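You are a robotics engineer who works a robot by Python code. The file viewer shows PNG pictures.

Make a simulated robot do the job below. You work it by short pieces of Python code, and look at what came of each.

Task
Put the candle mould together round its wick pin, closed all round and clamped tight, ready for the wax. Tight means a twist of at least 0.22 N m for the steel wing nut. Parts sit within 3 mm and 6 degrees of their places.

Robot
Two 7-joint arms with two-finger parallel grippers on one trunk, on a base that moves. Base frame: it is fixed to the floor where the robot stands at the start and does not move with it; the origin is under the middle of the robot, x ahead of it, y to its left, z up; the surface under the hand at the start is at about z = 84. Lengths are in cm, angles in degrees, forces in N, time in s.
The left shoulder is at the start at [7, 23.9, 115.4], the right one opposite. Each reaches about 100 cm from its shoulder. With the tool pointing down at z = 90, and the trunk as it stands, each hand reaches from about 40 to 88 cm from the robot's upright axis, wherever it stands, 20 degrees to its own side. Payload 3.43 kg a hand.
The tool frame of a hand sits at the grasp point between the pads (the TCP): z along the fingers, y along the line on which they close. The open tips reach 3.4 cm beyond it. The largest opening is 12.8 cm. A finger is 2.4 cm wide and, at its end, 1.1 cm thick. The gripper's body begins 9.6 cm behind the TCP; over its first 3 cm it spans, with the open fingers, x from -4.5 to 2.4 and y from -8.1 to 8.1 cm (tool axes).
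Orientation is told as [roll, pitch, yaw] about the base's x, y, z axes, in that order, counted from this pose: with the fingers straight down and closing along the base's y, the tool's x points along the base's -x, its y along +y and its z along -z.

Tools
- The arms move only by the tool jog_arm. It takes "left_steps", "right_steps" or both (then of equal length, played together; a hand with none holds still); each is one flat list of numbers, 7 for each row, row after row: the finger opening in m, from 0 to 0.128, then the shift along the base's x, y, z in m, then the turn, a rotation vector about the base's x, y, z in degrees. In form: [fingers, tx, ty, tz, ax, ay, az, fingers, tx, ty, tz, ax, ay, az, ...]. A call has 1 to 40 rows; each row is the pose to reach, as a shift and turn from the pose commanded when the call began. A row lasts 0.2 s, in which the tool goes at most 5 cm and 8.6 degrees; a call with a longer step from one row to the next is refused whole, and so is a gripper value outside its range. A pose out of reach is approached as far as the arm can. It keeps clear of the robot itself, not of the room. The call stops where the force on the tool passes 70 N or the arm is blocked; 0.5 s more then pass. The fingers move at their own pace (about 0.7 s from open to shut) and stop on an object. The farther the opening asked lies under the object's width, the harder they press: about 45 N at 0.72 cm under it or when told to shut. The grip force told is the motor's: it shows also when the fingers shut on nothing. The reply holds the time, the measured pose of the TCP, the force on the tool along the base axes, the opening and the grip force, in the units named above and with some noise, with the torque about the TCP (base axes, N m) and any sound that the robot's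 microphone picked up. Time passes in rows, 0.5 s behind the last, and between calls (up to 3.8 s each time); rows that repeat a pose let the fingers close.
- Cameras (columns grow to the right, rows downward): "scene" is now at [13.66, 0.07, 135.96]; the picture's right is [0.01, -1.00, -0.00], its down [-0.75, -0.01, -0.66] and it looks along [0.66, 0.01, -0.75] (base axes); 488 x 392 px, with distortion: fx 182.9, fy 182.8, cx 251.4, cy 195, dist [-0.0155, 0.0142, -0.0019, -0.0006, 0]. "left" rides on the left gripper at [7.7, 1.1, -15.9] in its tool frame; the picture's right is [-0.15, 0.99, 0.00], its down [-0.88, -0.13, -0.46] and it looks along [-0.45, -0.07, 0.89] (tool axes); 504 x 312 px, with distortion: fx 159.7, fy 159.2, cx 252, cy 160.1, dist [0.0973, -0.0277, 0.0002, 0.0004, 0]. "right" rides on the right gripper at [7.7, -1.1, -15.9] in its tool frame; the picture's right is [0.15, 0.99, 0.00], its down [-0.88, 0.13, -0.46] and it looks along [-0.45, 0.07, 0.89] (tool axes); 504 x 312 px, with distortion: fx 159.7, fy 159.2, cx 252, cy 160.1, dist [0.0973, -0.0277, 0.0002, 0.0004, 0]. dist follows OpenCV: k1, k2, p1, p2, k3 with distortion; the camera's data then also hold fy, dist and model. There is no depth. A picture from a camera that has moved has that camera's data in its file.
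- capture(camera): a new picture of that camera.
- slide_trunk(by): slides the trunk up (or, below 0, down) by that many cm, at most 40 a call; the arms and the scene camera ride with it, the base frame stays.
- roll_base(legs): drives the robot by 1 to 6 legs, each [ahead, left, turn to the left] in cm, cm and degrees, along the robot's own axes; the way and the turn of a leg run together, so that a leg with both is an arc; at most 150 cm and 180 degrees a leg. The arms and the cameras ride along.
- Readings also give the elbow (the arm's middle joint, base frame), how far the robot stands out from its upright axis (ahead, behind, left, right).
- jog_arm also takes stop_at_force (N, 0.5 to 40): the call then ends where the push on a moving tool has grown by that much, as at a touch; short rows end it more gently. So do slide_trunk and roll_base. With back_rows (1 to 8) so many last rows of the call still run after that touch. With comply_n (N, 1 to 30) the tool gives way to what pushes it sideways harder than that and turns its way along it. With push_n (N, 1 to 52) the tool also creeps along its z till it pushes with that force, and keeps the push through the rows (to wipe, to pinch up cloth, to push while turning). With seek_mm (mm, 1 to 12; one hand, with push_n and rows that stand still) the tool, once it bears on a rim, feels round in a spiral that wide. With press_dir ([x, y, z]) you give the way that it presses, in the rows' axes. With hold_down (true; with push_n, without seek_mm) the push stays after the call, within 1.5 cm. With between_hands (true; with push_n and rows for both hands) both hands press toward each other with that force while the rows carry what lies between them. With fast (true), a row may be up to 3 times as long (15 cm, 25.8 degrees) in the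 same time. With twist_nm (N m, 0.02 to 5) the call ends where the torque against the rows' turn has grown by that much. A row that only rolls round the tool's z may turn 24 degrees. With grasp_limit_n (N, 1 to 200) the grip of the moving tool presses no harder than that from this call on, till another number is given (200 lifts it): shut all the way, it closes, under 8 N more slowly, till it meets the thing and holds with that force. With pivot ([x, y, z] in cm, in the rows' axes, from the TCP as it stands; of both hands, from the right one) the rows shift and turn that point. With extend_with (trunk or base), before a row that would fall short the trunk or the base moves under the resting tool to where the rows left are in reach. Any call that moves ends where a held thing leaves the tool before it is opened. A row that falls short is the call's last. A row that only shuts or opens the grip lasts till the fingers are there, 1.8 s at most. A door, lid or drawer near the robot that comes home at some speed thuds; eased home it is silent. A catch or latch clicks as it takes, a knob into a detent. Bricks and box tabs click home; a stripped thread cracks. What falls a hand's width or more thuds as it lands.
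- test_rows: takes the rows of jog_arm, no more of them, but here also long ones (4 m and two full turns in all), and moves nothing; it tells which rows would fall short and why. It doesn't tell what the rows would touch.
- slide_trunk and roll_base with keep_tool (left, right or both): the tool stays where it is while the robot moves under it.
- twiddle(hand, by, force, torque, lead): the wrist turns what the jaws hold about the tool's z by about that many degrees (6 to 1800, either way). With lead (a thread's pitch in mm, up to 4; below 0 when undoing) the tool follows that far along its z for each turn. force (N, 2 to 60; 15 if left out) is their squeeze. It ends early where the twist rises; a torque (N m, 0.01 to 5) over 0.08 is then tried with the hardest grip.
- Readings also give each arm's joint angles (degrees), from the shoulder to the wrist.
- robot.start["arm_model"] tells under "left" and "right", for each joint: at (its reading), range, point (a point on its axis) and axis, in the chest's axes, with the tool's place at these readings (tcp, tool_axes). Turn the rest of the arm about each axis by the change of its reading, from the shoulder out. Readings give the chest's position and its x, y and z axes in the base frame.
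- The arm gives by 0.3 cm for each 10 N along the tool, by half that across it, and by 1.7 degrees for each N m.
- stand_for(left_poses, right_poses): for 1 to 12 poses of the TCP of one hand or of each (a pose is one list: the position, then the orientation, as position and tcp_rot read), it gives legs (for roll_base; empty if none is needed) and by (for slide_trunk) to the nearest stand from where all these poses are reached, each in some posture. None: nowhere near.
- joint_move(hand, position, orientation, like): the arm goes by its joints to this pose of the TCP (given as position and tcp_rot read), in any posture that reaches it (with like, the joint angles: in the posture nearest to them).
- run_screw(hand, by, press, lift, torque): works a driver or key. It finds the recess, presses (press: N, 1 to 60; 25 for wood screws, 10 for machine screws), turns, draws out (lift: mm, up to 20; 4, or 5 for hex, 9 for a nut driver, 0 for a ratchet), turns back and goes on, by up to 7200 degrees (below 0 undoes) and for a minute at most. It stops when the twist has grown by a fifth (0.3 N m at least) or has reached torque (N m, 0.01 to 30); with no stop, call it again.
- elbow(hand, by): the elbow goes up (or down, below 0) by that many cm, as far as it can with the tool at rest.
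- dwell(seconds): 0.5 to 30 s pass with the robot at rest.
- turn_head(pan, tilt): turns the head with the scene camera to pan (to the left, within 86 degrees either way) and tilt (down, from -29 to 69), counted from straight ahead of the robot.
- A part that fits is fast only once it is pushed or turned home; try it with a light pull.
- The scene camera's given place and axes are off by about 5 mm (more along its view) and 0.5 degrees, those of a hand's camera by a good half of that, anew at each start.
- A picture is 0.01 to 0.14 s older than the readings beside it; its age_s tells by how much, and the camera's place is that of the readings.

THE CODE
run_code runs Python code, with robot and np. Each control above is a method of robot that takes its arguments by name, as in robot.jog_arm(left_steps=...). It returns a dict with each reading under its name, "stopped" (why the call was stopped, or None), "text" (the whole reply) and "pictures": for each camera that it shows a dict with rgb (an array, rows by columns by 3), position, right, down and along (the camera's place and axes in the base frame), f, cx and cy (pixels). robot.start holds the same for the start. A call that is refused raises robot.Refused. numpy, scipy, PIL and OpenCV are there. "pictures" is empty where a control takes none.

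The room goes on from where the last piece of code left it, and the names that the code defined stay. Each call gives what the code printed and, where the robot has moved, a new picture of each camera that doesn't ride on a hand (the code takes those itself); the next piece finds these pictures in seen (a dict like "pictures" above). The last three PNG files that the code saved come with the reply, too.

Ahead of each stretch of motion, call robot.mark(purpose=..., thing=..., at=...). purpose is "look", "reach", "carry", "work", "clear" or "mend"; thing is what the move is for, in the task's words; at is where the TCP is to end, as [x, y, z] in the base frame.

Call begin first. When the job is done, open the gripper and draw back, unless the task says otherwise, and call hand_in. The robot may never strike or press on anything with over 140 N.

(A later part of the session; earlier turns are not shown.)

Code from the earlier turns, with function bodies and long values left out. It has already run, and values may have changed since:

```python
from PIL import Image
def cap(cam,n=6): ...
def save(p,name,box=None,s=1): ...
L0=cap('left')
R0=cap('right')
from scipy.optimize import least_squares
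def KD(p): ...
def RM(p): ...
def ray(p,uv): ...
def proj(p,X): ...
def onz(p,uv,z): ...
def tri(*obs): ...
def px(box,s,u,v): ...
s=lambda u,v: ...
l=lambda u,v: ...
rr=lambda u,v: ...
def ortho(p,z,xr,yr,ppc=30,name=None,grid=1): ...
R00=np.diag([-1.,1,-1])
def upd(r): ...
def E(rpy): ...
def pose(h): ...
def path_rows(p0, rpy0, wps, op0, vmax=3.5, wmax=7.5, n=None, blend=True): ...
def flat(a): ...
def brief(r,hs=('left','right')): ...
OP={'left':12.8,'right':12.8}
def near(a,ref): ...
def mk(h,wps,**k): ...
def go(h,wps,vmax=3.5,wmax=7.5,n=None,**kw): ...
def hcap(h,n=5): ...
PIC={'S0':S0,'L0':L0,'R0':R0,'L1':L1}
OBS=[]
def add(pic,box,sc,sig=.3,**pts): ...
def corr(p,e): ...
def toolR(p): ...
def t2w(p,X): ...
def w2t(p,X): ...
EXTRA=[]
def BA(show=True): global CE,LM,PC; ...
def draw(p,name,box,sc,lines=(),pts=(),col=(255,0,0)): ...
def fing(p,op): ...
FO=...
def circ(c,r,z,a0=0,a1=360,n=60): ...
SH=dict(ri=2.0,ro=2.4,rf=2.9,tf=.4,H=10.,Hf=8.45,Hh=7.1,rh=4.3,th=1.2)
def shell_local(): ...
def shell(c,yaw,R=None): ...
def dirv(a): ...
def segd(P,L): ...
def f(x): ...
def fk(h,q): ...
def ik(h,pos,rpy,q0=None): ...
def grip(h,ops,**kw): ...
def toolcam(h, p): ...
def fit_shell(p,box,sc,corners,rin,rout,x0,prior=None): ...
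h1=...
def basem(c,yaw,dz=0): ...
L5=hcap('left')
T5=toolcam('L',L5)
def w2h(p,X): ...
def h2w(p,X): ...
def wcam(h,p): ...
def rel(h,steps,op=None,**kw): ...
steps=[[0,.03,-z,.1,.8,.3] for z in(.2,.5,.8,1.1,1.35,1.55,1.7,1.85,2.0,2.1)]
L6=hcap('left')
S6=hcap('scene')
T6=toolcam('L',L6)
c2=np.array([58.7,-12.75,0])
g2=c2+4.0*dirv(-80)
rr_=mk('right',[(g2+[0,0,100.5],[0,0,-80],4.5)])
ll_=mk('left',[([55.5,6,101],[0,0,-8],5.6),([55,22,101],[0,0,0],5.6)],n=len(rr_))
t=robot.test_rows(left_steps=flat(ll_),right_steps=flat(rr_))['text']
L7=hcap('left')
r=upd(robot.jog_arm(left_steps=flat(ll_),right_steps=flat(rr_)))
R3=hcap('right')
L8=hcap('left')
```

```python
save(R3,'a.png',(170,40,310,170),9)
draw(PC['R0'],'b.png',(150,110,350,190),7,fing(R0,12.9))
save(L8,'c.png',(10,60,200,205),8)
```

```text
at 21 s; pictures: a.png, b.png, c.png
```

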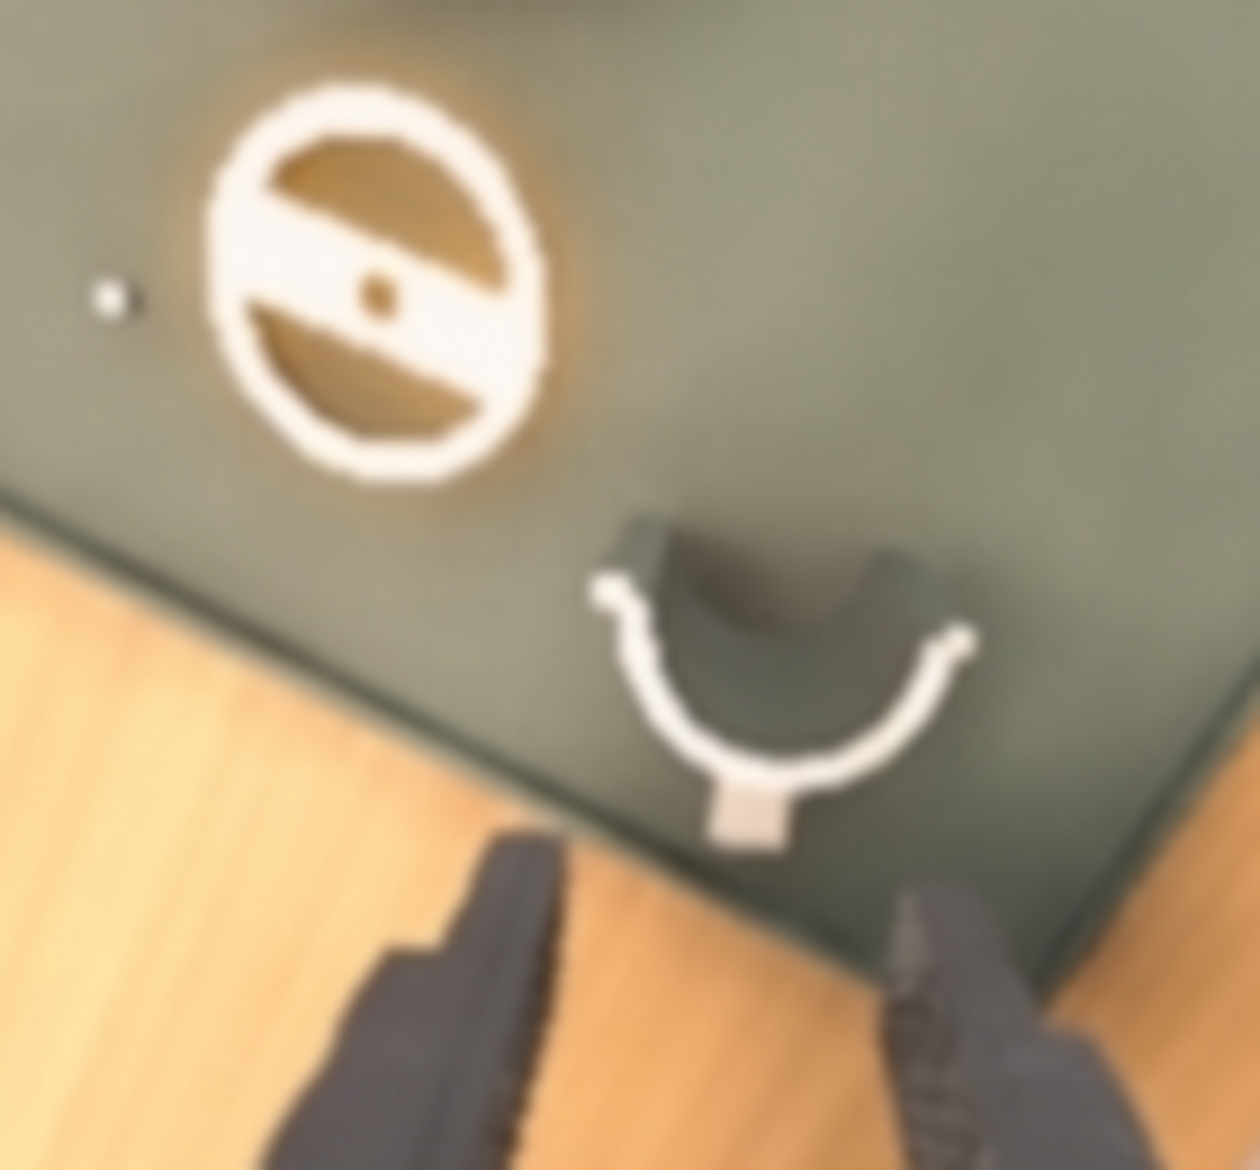

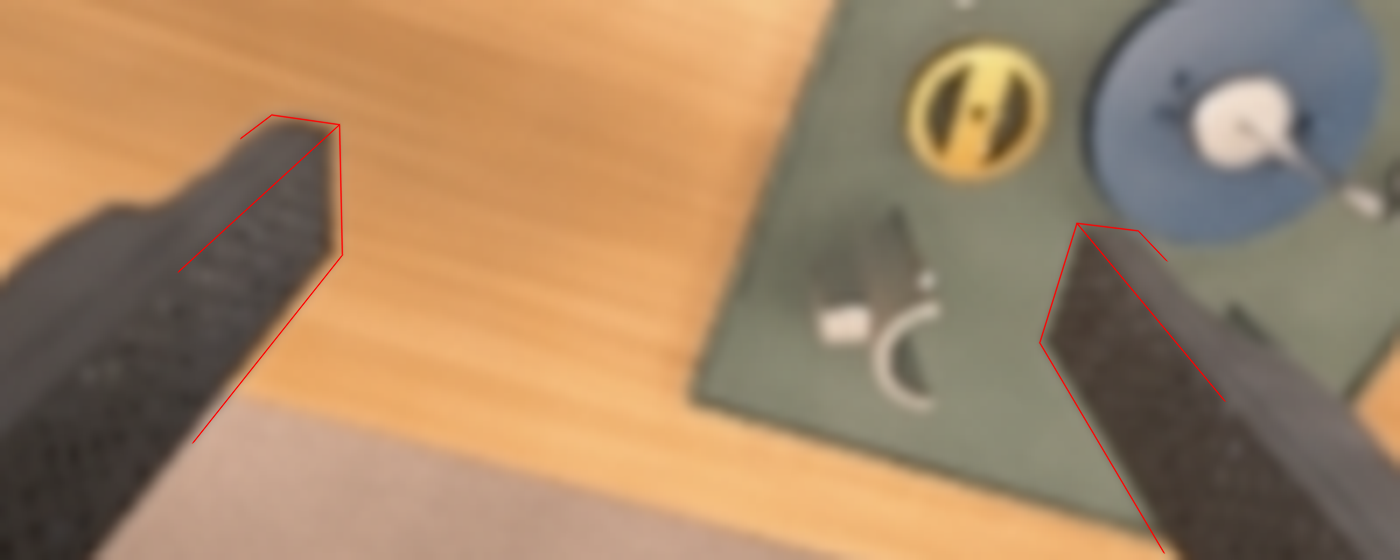

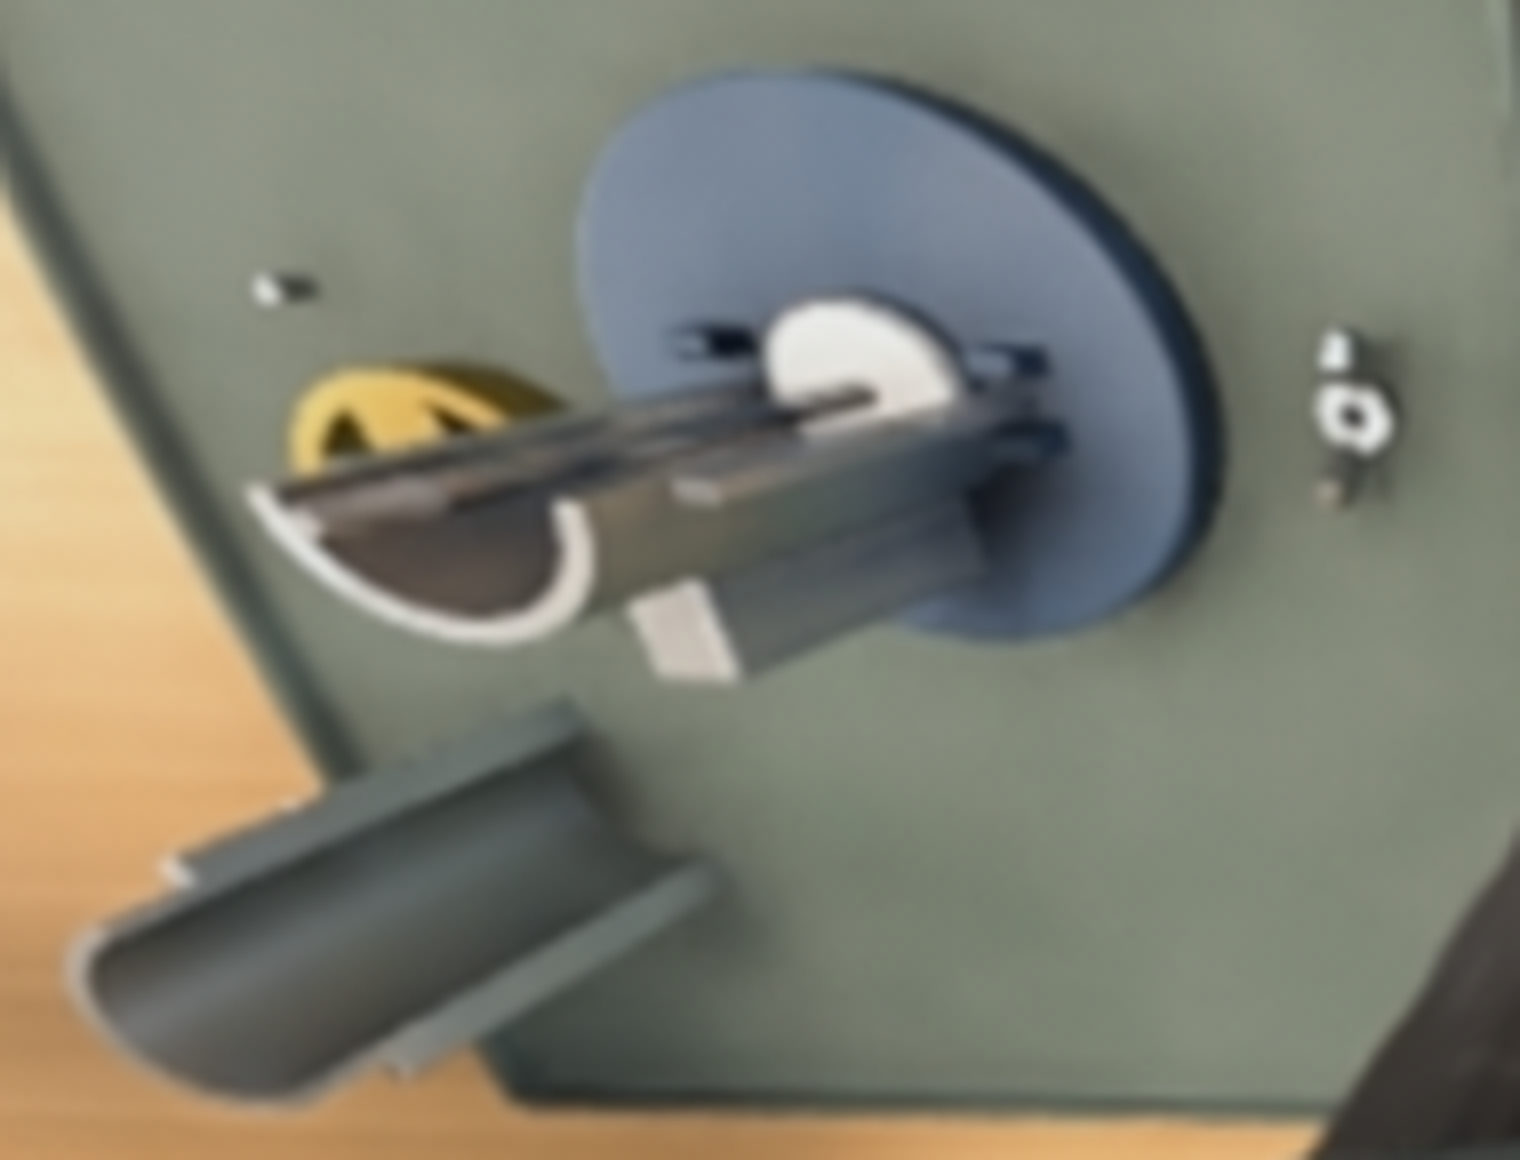

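```python
PIC['R3']=R3;PIC['L8']=L8
add('R3',(170,40),9,.3,cap=(379,296),peg=(109,299),Rf1=(607,590),Rf2=(958,640))
add('L8',(10,60),8,.4,peg=(265,289),nut=(1354,416),w1=(1336,350),w2=(1331,490),Rf1=(177,871),top=(305,523))
FO=[('L',X,uv) for n,X,uv in FO]
FO+=[('R',[1.2,-6.47,3.4],px((150,110),7,336,125)),('R',[-1.2,-6.47,3.4],px((150,110),7,336,253)),('R',[1.2,6.47,3.4],px((150,110),7,1082,224)),('R',[-1.2,6.47,3.4],px((150,110),7,1044,341)),
('R',[1.2,-2.28,3.4],px((170,40),9,567,833)),('R',[1.2,2.28,3.4],px((170,40),9,905,878)),('R',[-1.2,2.28,3.4],px((170,40),9,878,1030))]
def toolcam(h,p,e=None):
    sg=1 if h=='L' else -1
    q=dict(p);q['position']=R00@np.array([7.7,1.1*sg,-15.8 if h=='L' else -15.88])
    M=np.array([[-.1465*sg,.9892,0],[-.881,-.1305*sg,-.455],[-.450,-.0667*sg,.8905]])@R00
    q['right'],q['down'],q['along']=M
    return corr(q,CE[h] if e is None else e)
EXTRA[:]=[lambda lm,pc,ce:[(proj(toolcam(h,L0,ce[h]),R00@X)-uv)/.5 for h,X,uv in FO]]
import inspect
def BA(show=True):
    global CE,LM,PC
    names=sorted({o[1] for o in OBS}); names=[n for n in names if sum(o[1]==n for o in OBS)>1]
    pics=list(PIC)
    X0=np.array([tri(*[(PIC[o[0]],o[2]) for o in OBS if o[1]==n])[0] for n in names])
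    def un(x):
        ce={c:x[6*i:6*i+6] for i,c in enumerate('SLR')}
        pe={n:x[18+6*i:24+6*i] for i,n in enumerate(pics)}
        lm=dict(zip(names,x[18+6*len(pics):].reshape(-1,3)))
        return ce,pe,lm,{n:corr(PIC[n],ce[n[0]]+pe[n]) for n in pics}
    def f(x):
        ce,pe,lm,pc=un(x); res=[]
        res+=[ce['S']/[.5,.5,.8,.5,.5,.5],ce['L']/[.3,.3,.4,.3,.3,.3],ce['R']/[.3,.3,.4,.3,.3,.3]]
        for n in pics: res.append(pe[n]/[.08,.08,.08,.15,.15,.15])
        for pic,k,uv,sig in OBS:
            if k in lm: res.append((proj(pc[pic],lm[k])-uv)/sig)
        res.append((lm['foot']-lm['top'])[:2]/.04)
        for g in EXTRA: res.append(np.ravel(g(lm,pc,ce)))
        return np.concatenate(res)
    sol=least_squares(f,np.r_[np.zeros(18+6*len(pics)),X0.ravel()],loss='soft_l1')
    CE,pe,LM,PC=un(sol.x)
    sd=np.sqrt(np.diag(np.linalg.inv(sol.jac.T@sol.jac)))
    if show:
        print('cost',sol.cost,len(sol.fun)-len(sol.x))
        for i,c in enumerate('SLR'): print(c,CE[c],sd[6*i:6*i+6])
        for i,n in enumerate(names):
            print(n,LM[n],sd[18+6*len(pics)+3*i:][:3],' '.join('%s:%.1f'%(o[0],np.linalg.norm(proj(PC[o[0]],LM[n])-o[2])) for o in OBS if o[1]==n))
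BA()
W=wcam('R',R3)
for W in (wcam('R',R3),corr(R3,CE['R']),PC['R3']):
    a=onz(W,px((170,40),9,607,590),93.0);b=onz(W,px((170,40),9,958,640),93.0);yw=np.degrees(np.arctan2(*(b-a)[[1,0]]))-90
    c=(a+b)/2-.2*dirv(yw);print(c,yw,np.linalg.norm(a-b))
draw(W,'a.png',(225,85,290,145),16,shell([c[0],c[1],84.55],yw))
draw(PC['L8'],'b.png',(30,60,170,150),10,shell([*LM['foot'][:2],86.15],-10.7))
```

```text
cost 22.784542691310715 114
S [ 0.46  0.16  0.49 -0.09  0.43  0.15] [0.48 0.36 0.33 0.35 0.46 0.29]
L [ 0.39  0.24  0.23  0.03 -0.27 -0.18] [0.09 0.06 0.1  0.15 0.22 0.16]
R [ 0.07  0.12  0.75 -0.26  0.17  0.53] [0.09 0.1  0.09 0.26 0.21 0.21]
Le1 [59.16  4.24 94.49] [0.07 0.09 0.22] S0:0.3 L0:0.3 L1:0.2
Le2 [63.19  6.01 94.3 ] [0.08 0.08 0.23] S0:0.0 L0:0.0 L1:0.0
Lf1 [58.81  3.79 92.85] [0.07 0.09 0.24] S0:0.4 L0:0.2 L1:0.2
Re1 [ 56.54 -13.18  94.44] [0.09 0.12 0.17] S0:0.0 L0:0.0 R0:0.0
Re2 [ 60.86 -12.42  94.35] [0.1  0.13 0.18] S0:0.1 L0:0.1 R0:0.3
Rf1 [ 56.11 -13.4   92.83] [0.08 0.1  0.17] S0:0.2 L0:0.0 R0:0.2 R3:0.0 L8:0.1
Rh [ 59.07 -16.15  91.48] [0.31 0.16 0.45] S0:0.3 R0:0.3
cap [ 50.72 -11.15  86.09] [0.08 0.1  0.17] S0:0.3 L0:0.2 R0:0.4 L1:0.2 L2:0.1 R3:0.2
foot [49.54 -0.22 86.99] [0.07 0.08 0.18] S0:0.2 L0:0.7 R0:0.3 L1:0.3 L2:0.6
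nut [51.4   8.98 85.43] [0.07 0.07 0.18] S0:0.0 L0:0.1 R0:0.3 L1:0.1 L2:0.1 L8:0.1
peg [ 46.02 -12.82  85.24] [0.09 0.11 0.18] S0:0.1 L0:0.1 R0:0.1 L1:0.1 L2:0.1 R3:0.2 L8:0.2
top [49.53 -0.24 97.48] [0.06 0.07 0.12] S0:0.1 L0:0.1 R0:0.1 L1:0.2 L2:0.3 L8:0.1
w1 [49.86  9.64 86.45] [0.08 0.07 0.17] S0:0.2 L0:0.3 R0:0.2 L1:0.1 L2:0.1 L8:0.2
w2 [52.84  8.29 86.38] [0.07 0.07 0.18] S0:0.3 L0:0.3 L1:0.1 L2:0.1 L8:0.3
[ 58.66 -12.76  93.  ] -79.84670881297404 5.361950396468771
[ 58.64 -12.63  93.  ] -79.75560452204641 5.388803229694751
[ 58.73 -12.7   93.  ] -79.74462048679645 5.38690578018075
at 21 s; pictures: a.png, b.png
```

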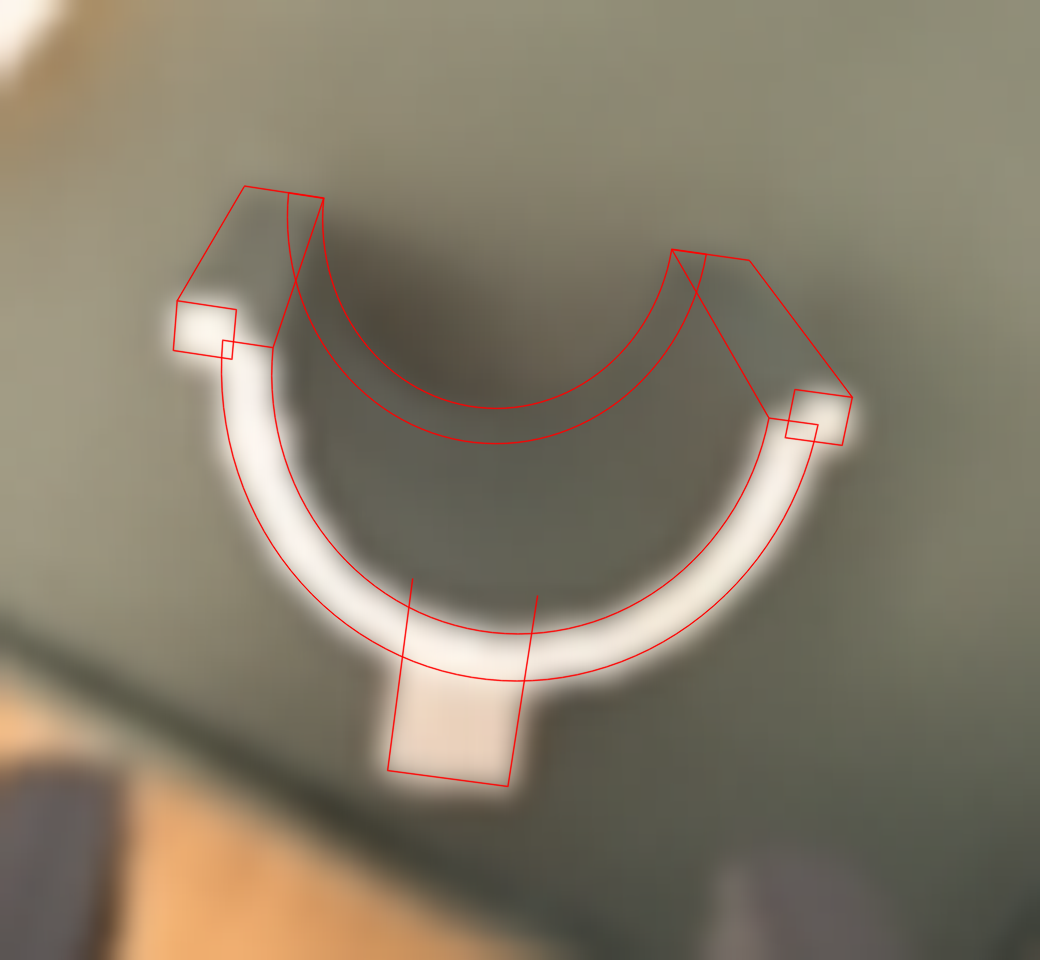

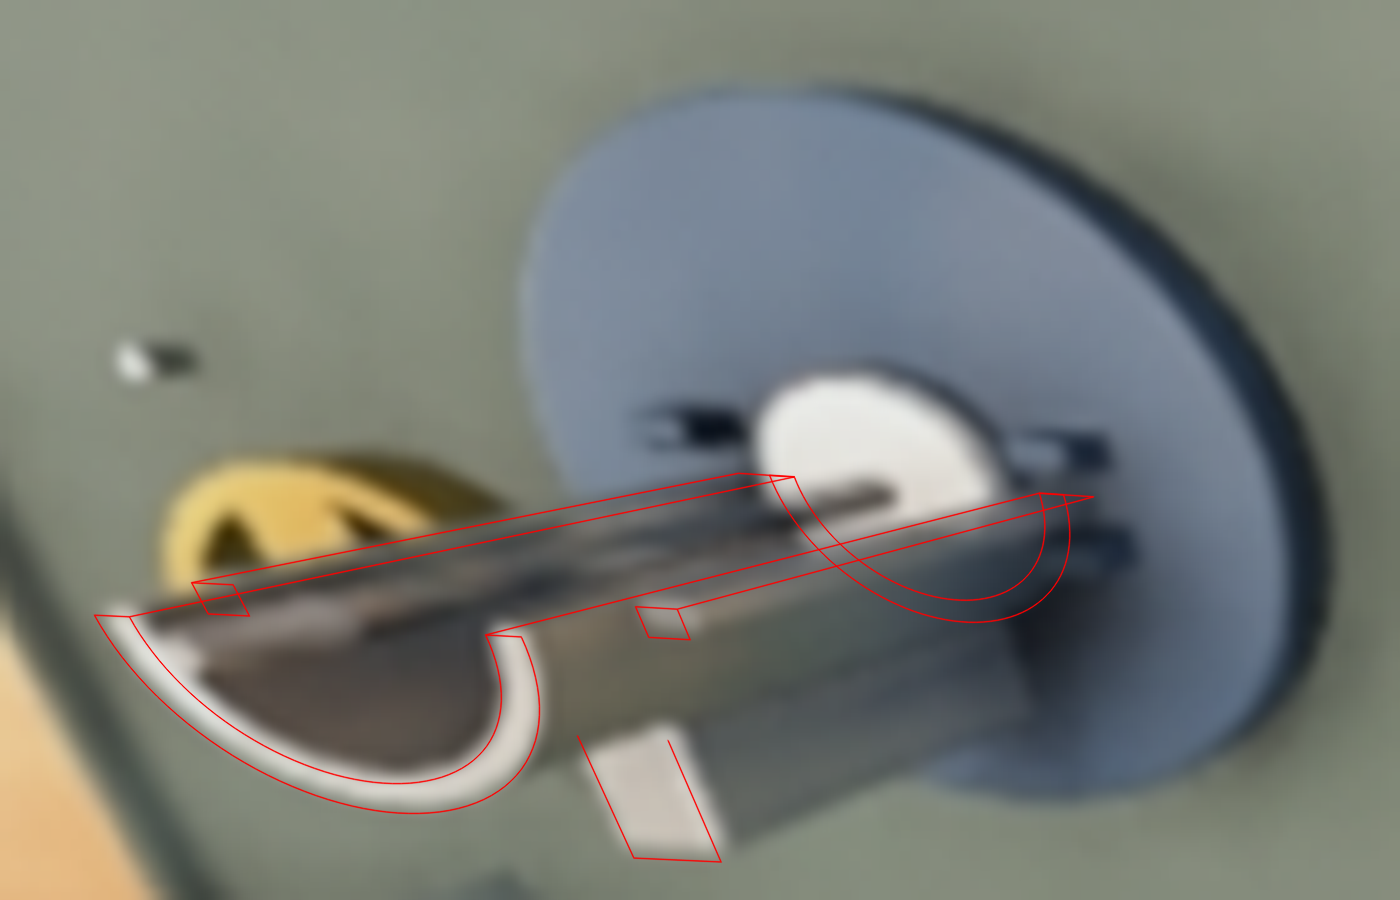

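```python
g2=np.array([58.68,-12.72,90.2])+4.0*dirv(-79.8)
wps=[(g2+[0,0,8],[0,0,-79.8],4.5),(g2,[0,0,-79.8],4.5)]
t=robot.test_rows(right_steps=flat(mk('right',wps,vmax=1.3)))['text'];print(t);assert t.startswith('every')
robot.mark(purpose='reach',thing='second half of the mould',at=list(g2))
r=go('right',wps,vmax=1.3)
R4=hcap('right')
draw(corr(R4,CE['R']),'a.png',(130,20,320,200),6,shell([58.68,-12.72,84.55],-79.8))
print(w2t(R4,R4['position']))
```

```text
every row is in reach
t 23.8 stopped: None
right [59.47, -16.47, 90.21] [0.2, 0.0, -79.8] F [-0.6, -0.9, 0.5] M [0.01, 0.02, 0.02] op 4.42 g 0.1 q [99.7, 35.0, -105.9, 104.5, -85.2, 77.9, -32.4]
  > right joints allow a turn about the tool's z of: [200.0, -140.0]
[  7.63  -1.16 -15.87]
at 24 s; pictures: scene, a.png
```

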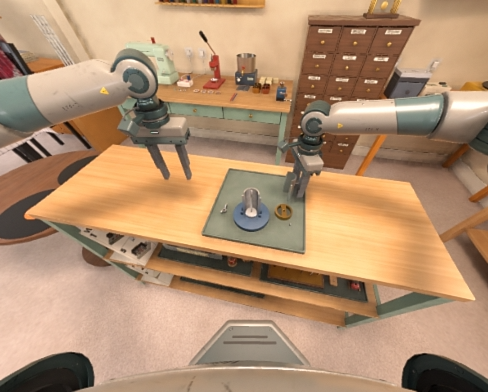

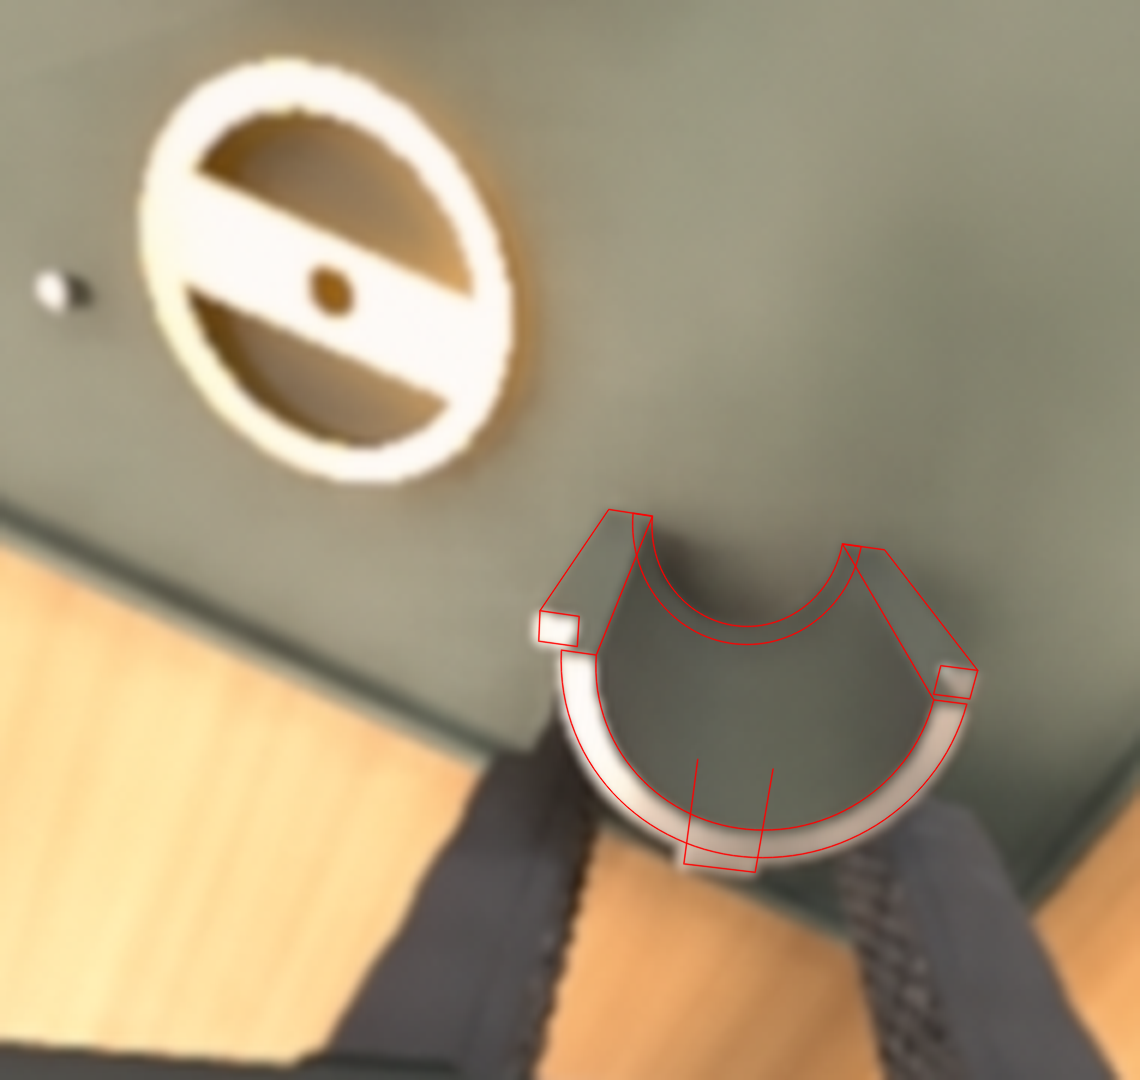

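```python
r=grip('right',[3.0,2.0,1.3,0])
R5=hcap('right');T5r=toolcam('R',R5)
draw(T5r,'a.png',(200,90,310,190),10,shell([-3.85,0,-5.62],0))
save(R5,'b.png',(200,90,310,190),10)
PIC['R4']=R4;add('R4',(130,20),6,.3,cap=(332,291),peg=(52,290),Rf1=(556,630),Rf2=(958,681))
BA(False);print(CE)
a=ortho(PC['R4'],LM['cap'][2],(46.5,55),(-15.5,-7),70);b=ortho(PC['L2'],LM['cap'][2],(46.5,55),(-15.5,-7),70);c=ortho(PC['L1'],LM['cap'][2],(46.5,55),(-15.5,-7),70)
Image.fromarray(np.hstack([a,b,c])).save('c.png');print(LM['cap'])
```

```text
t 25.9 stopped: None
right [59.45, -16.47, 90.2] [0.2, -0.1, -79.8] F [-0.2, 0.3, 0.6] M [0.0, 0.0, -0.02] op 1.36 g 45.4 q [99.7, 35.0, -105.8, 104.5, -85.2, 78.0, -32.4]
  > right joints allow a turn about the tool's z of: [200.0, -140.0]
{'S': array([ 0.47,  0.15,  0.48, -0.06,  0.43,  0.13]), 'L': array([ 0.41,  0.24,  0.21,  0.  , -0.34, -0.19]), 'R': array([ 0.07,  0.09,  0.77, -0.33,  0.19,  0.49])}
[ 50.73 -11.13  86.18]
at 26 s; pictures: scene, a.png, b.png, c.png
```

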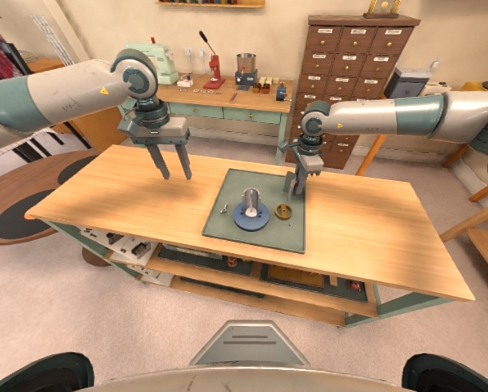

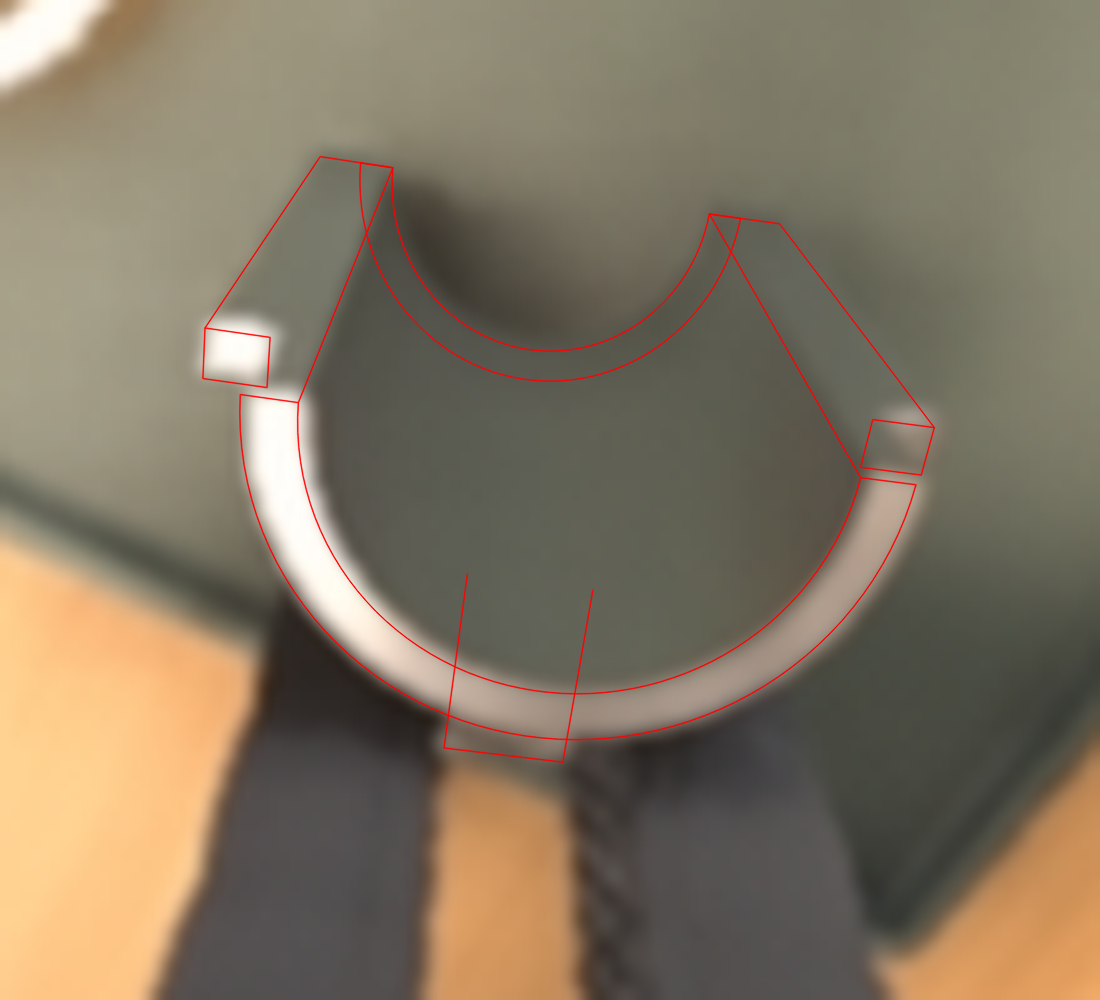

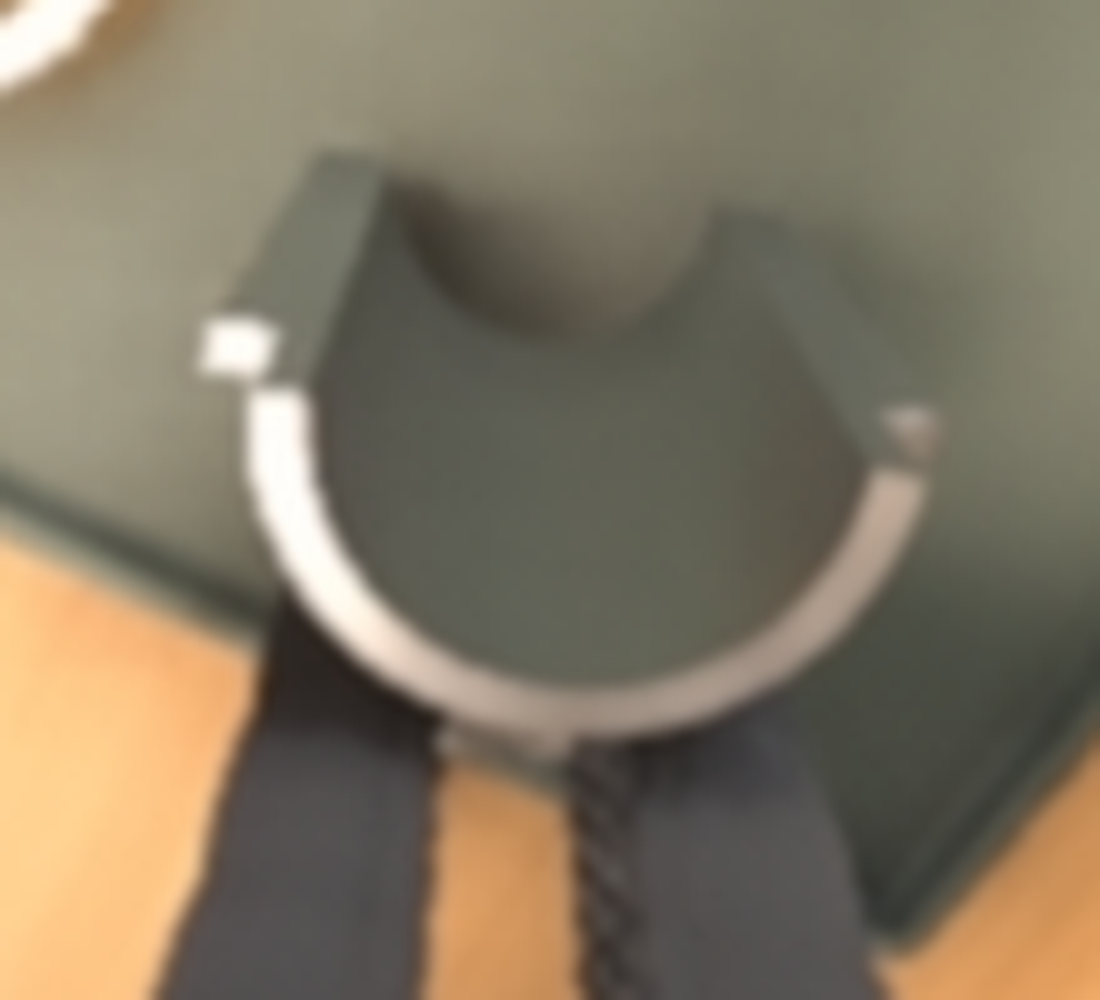

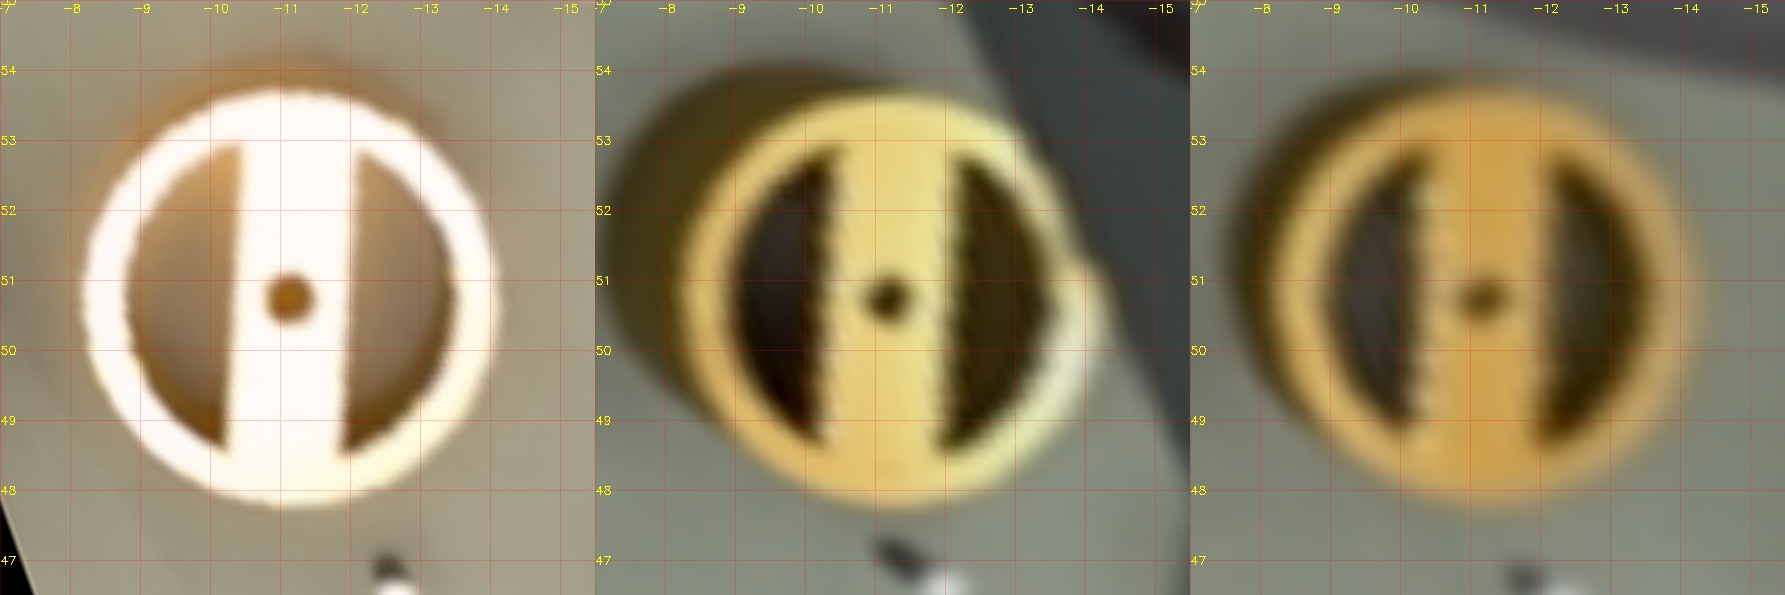

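```python
T5r=toolcam('R',R5)
h2=fit_shell(T5r,(200,90),10,{'b-o':(320,151),'b-i':(392,160),'b+i':(712,203),'f-':(238,347),'f+':(904,436),'t-':(277,390),'t+':(898,471)},
 [(305,420),(325,530),(390,625),(490,678),(600,688),(720,650),(815,572),(860,500)],[(248,430),(280,560),(360,662),(490,722),(620,735),(740,693),(850,605),(912,515)],np.array([-3.9,0,-5.6,0,0,0]))
B=np.array([49.53,-.2,0]);YB=-10.6
def tcp_for(c,yaw,z): return np.r_[(c-E([0,0,yaw]).apply(h2[:3]))[:2],z]
p0,o0=pose('right')
wps=[(p0+[-.3,0,3.2],[0,0,-83],0),
 (tcp_for(B+8.5*dirv(-105),-135,94.2),[0,0,-135],0),
 (tcp_for(B+7*dirv(-150),-168,94.2),[0,0,-168],0),
 (tcp_for(B+4*dirv(-185),-188,94),[0,0,-188],0),
 (tcp_for(B+.7*dirv(YB-180),YB-180,93.6),[0,0,YB-180],0)]
rows=mk('right',wps,vmax=2.2,wmax=7)
t=robot.test_rows(right_steps=flat(rows))['text'];print(len(rows),t);assert t.startswith('every')
robot.mark(purpose='carry',thing='second half of the mould',at=list(tcp_for(B,YB-180,91.8)))
r=go('right',wps,vmax=2.2,wmax=7)
R6=hcap('right');L9=hcap('left');S9=hcap('scene')
T=toolcam('R',R6);m2=shell(h2[:3],0,E(h2[3:]).as_matrix())
draw(T,'a.png',(190,50,320,180),8,m2+[w2h(R6,l_) for l_ in shell([B[0],B[1],86.15],YB)+basem(B,YB)[:1]+basem(B,YB)[3:4]])
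save(R6,'b.png',(190,50,320,180),8)
draw(corr(L9,CE['L']),'c.png',(0,40,170,150),8,[h2w(R6,l_) for l_ in m2])
print(w2t(R6,R6['position']))
```

```text
[-3.95 -0.01 -5.59 -0.17  0.09  0.28] rms 0.30569579469666797 sd [0.02 0.02 0.03 0.13 0.15 0.24]
20 every row is in reach
t 30.4 stopped: None
right [45.35, 0.32, 93.67] [-0.2, 0.0, 169.7] F [-0.4, 0.0, -1.2] M [0.02, 0.05, 0.0] op 1.36 g 45.3 q [107.0, 15.1, -105.5, 119.6, -81.1, 72.5, 111.2]
  > right joints allow a turn about the tool's z of: [60.0, -280.0]
[  7.62  -1.26 -15.81]
at 30 s; pictures: scene, a.png, b.png, c.png
```

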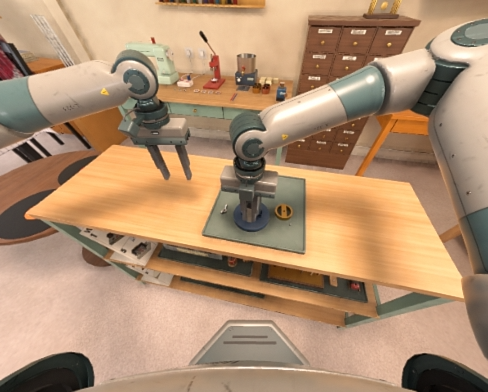

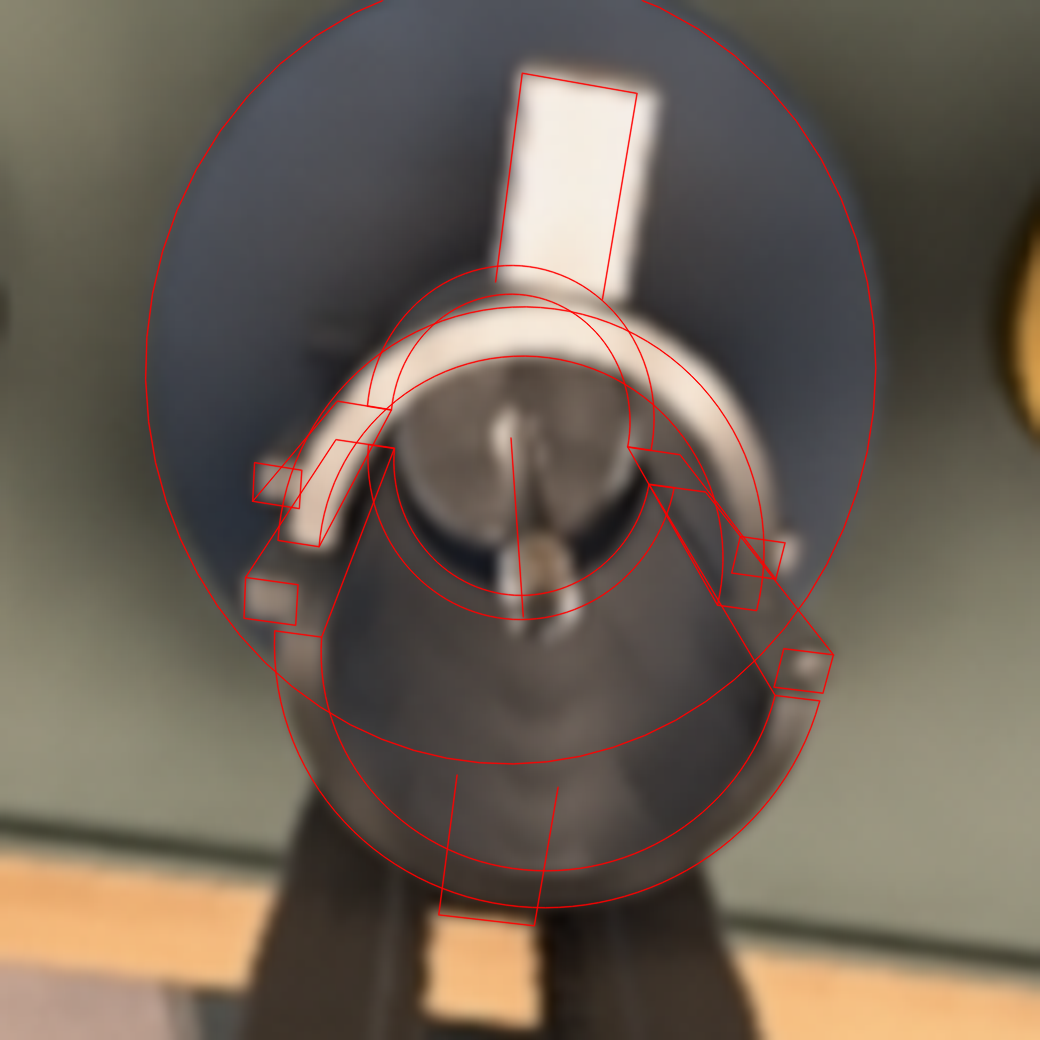

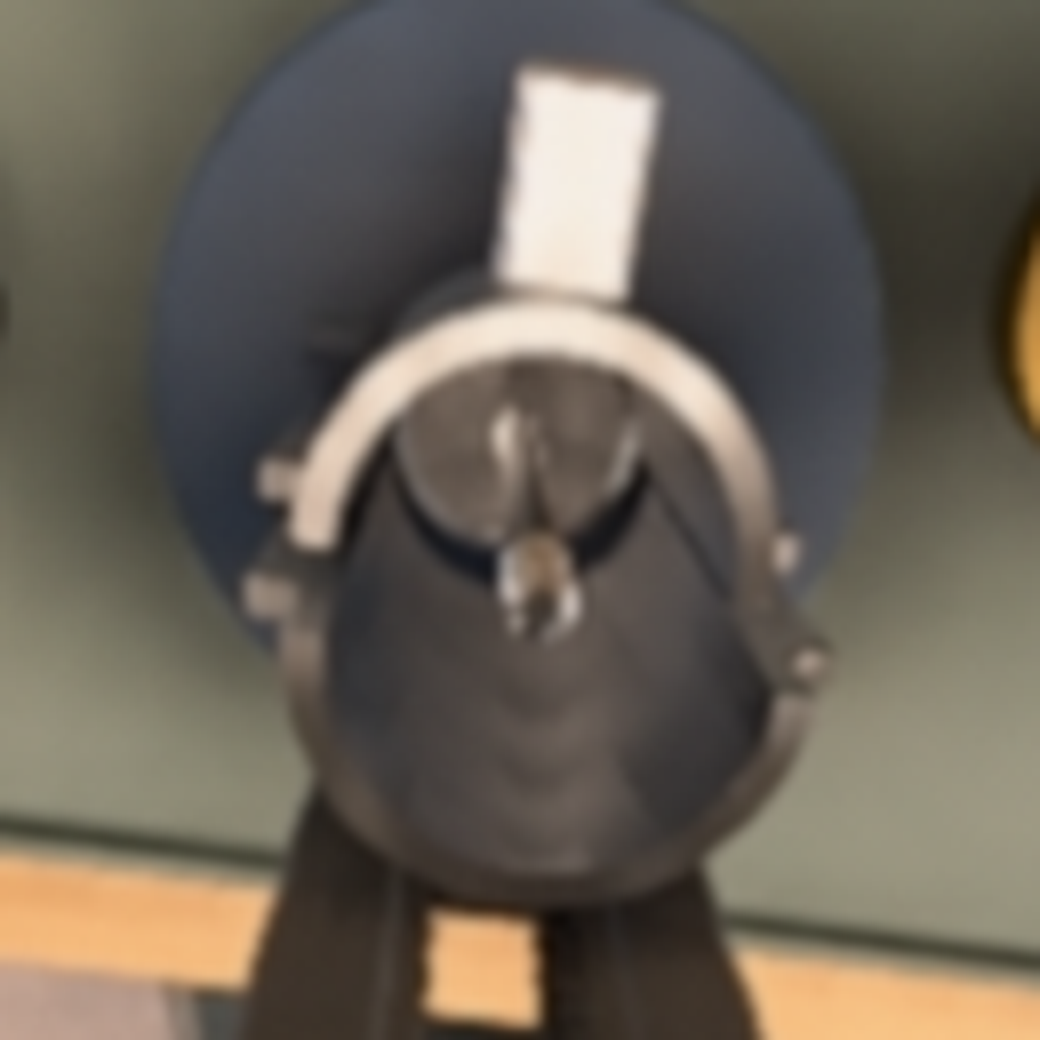

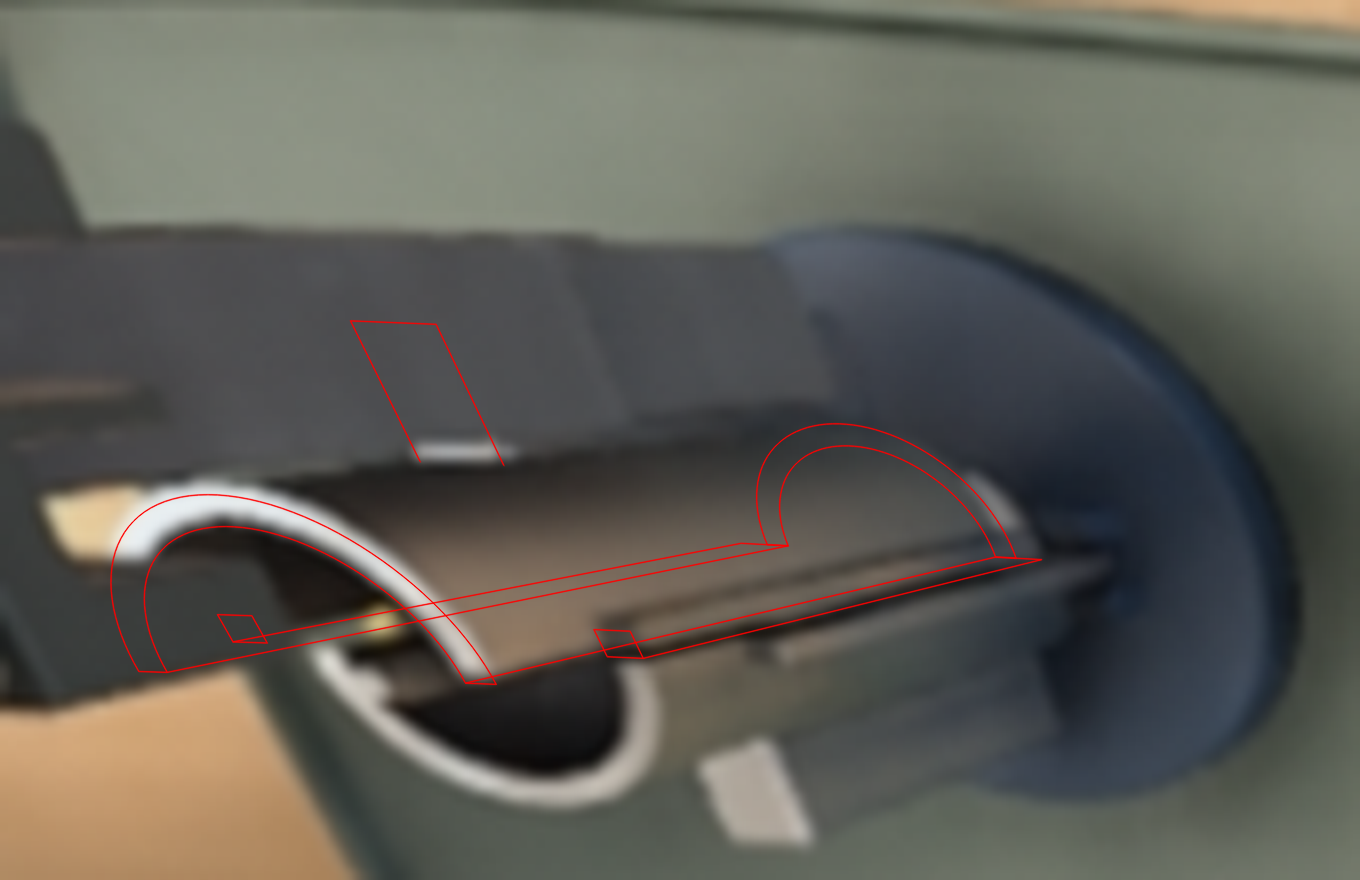

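```python
SH['th']=1.4
x0=np.r_[w2h(R6,[B[0],B[1],86.2]),(E(R6['rpy']).inv()*E([0,0,YB])).as_euler('xyz',degrees=True)];print(x0)
s1=fit_shell(T,(190,50),8,{'f+':(283,480),'f-':(775,552),'t+':(313,547)},
 [(337,520),(370,440),(440,378),(530,355),(620,372),(690,430),(728,510)],[(293,515),(325,430),(410,345),(530,303),(650,330),(730,400),(773,500)],x0,prior=np.array([.3,.3,.1,.3,.3,1]))
R1_=E(s1[3:]).as_matrix();R2_=E(h2[3:]).as_matrix()
print('s1 bottom',s1[:3],'top',s1[:3]+R1_@[0,0,10]);print('s2 bottom',h2[:3],'top',h2[:3]+R2_@[0,0,10])
print('pin',onz(T,px((190,50),8,538,615),97.55-93.67))
ed=np.array([px((190,50),8,*a) for a in[(152,370),(183,510),(240,610),(200,175),(290,60),(720,55),(820,170),(885,350),(850,530)]])
so=least_squares(lambda x:segd(ed,proj(T,circ(x[:2],x[2],86.2-93.67,n=200))),[-4,0,6]);print('disc',so.x,so.fun)
```

```text
[ -4.21  -0.21  -7.47  -0.2   -0.   179.7 ]
[ -4.29  -0.1   -7.49  -0.09  -0.3  180.1 ] rms 0.29682978177135105 sd [0.05 0.04 0.05 0.26 0.27 0.32]
s1 bottom [-4.29 -0.1  -7.49] top [-4.24 -0.12  2.51]
s2 bottom [-3.95 -0.01 -5.59] top [-3.93  0.03  4.41]
pin [-4.22 -0.11  3.88]
disc [-4.23 -0.11  5.93] [ 0.41 -0.53 -0.98  0.51  0.69 -0.95 -0.88  1.04  0.74]
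at 30 s; pictures: none, as the robot has not moved
```

```python
d=E([0,0,169.7]).apply([-.24,-.11,0])
steps=[[d[0],d[1],-z] for z in(.15,.4,.7,1.0,1.3,1.55,1.75,1.9,2.05,2.2,2.3)]
r=rel('right',steps,stop_at_force=6)
R7=hcap('right');L10=hcap('left')
T=toolcam('R',R7)
draw(T,'a.png',(190,50,320,180),8,m2)
save(R7,'b.png',(190,50,320,180),8)
save(L10,'c.png',(0,40,170,150),8)
print(w2t(R7,R7['position']),R7['position']-R6['position'])
```

```text
t 32.0 stopped: stopped in row 5 (right hand): the force on the tool changed by as much as was asked; the commanded pose now lies on the row's line, as far along as the tool got
right [45.28, 0.45, 92.84] [-0.1, 0.4, 169.5] F [0.5, 0.3, -1.1] M [0.02, -0.03, -0.05] op 1.36 g 45.4 q [106.4, 14.9, -105.9, 119.4, -82.1, 72.3, 111.6]
  > right joints allow a turn about the tool's z of: [60.0, -280.0]
  > stopped in row 5 (right hand): the force on the tool changed by as much as was asked; the commanded pose now lies on the row's line, as far along as the tool got
[  7.91  -1.3  -15.98] [ 0.12  0.14 -0.6 ]
at 32 s; pictures: scene, a.png, b.png, c.png
```

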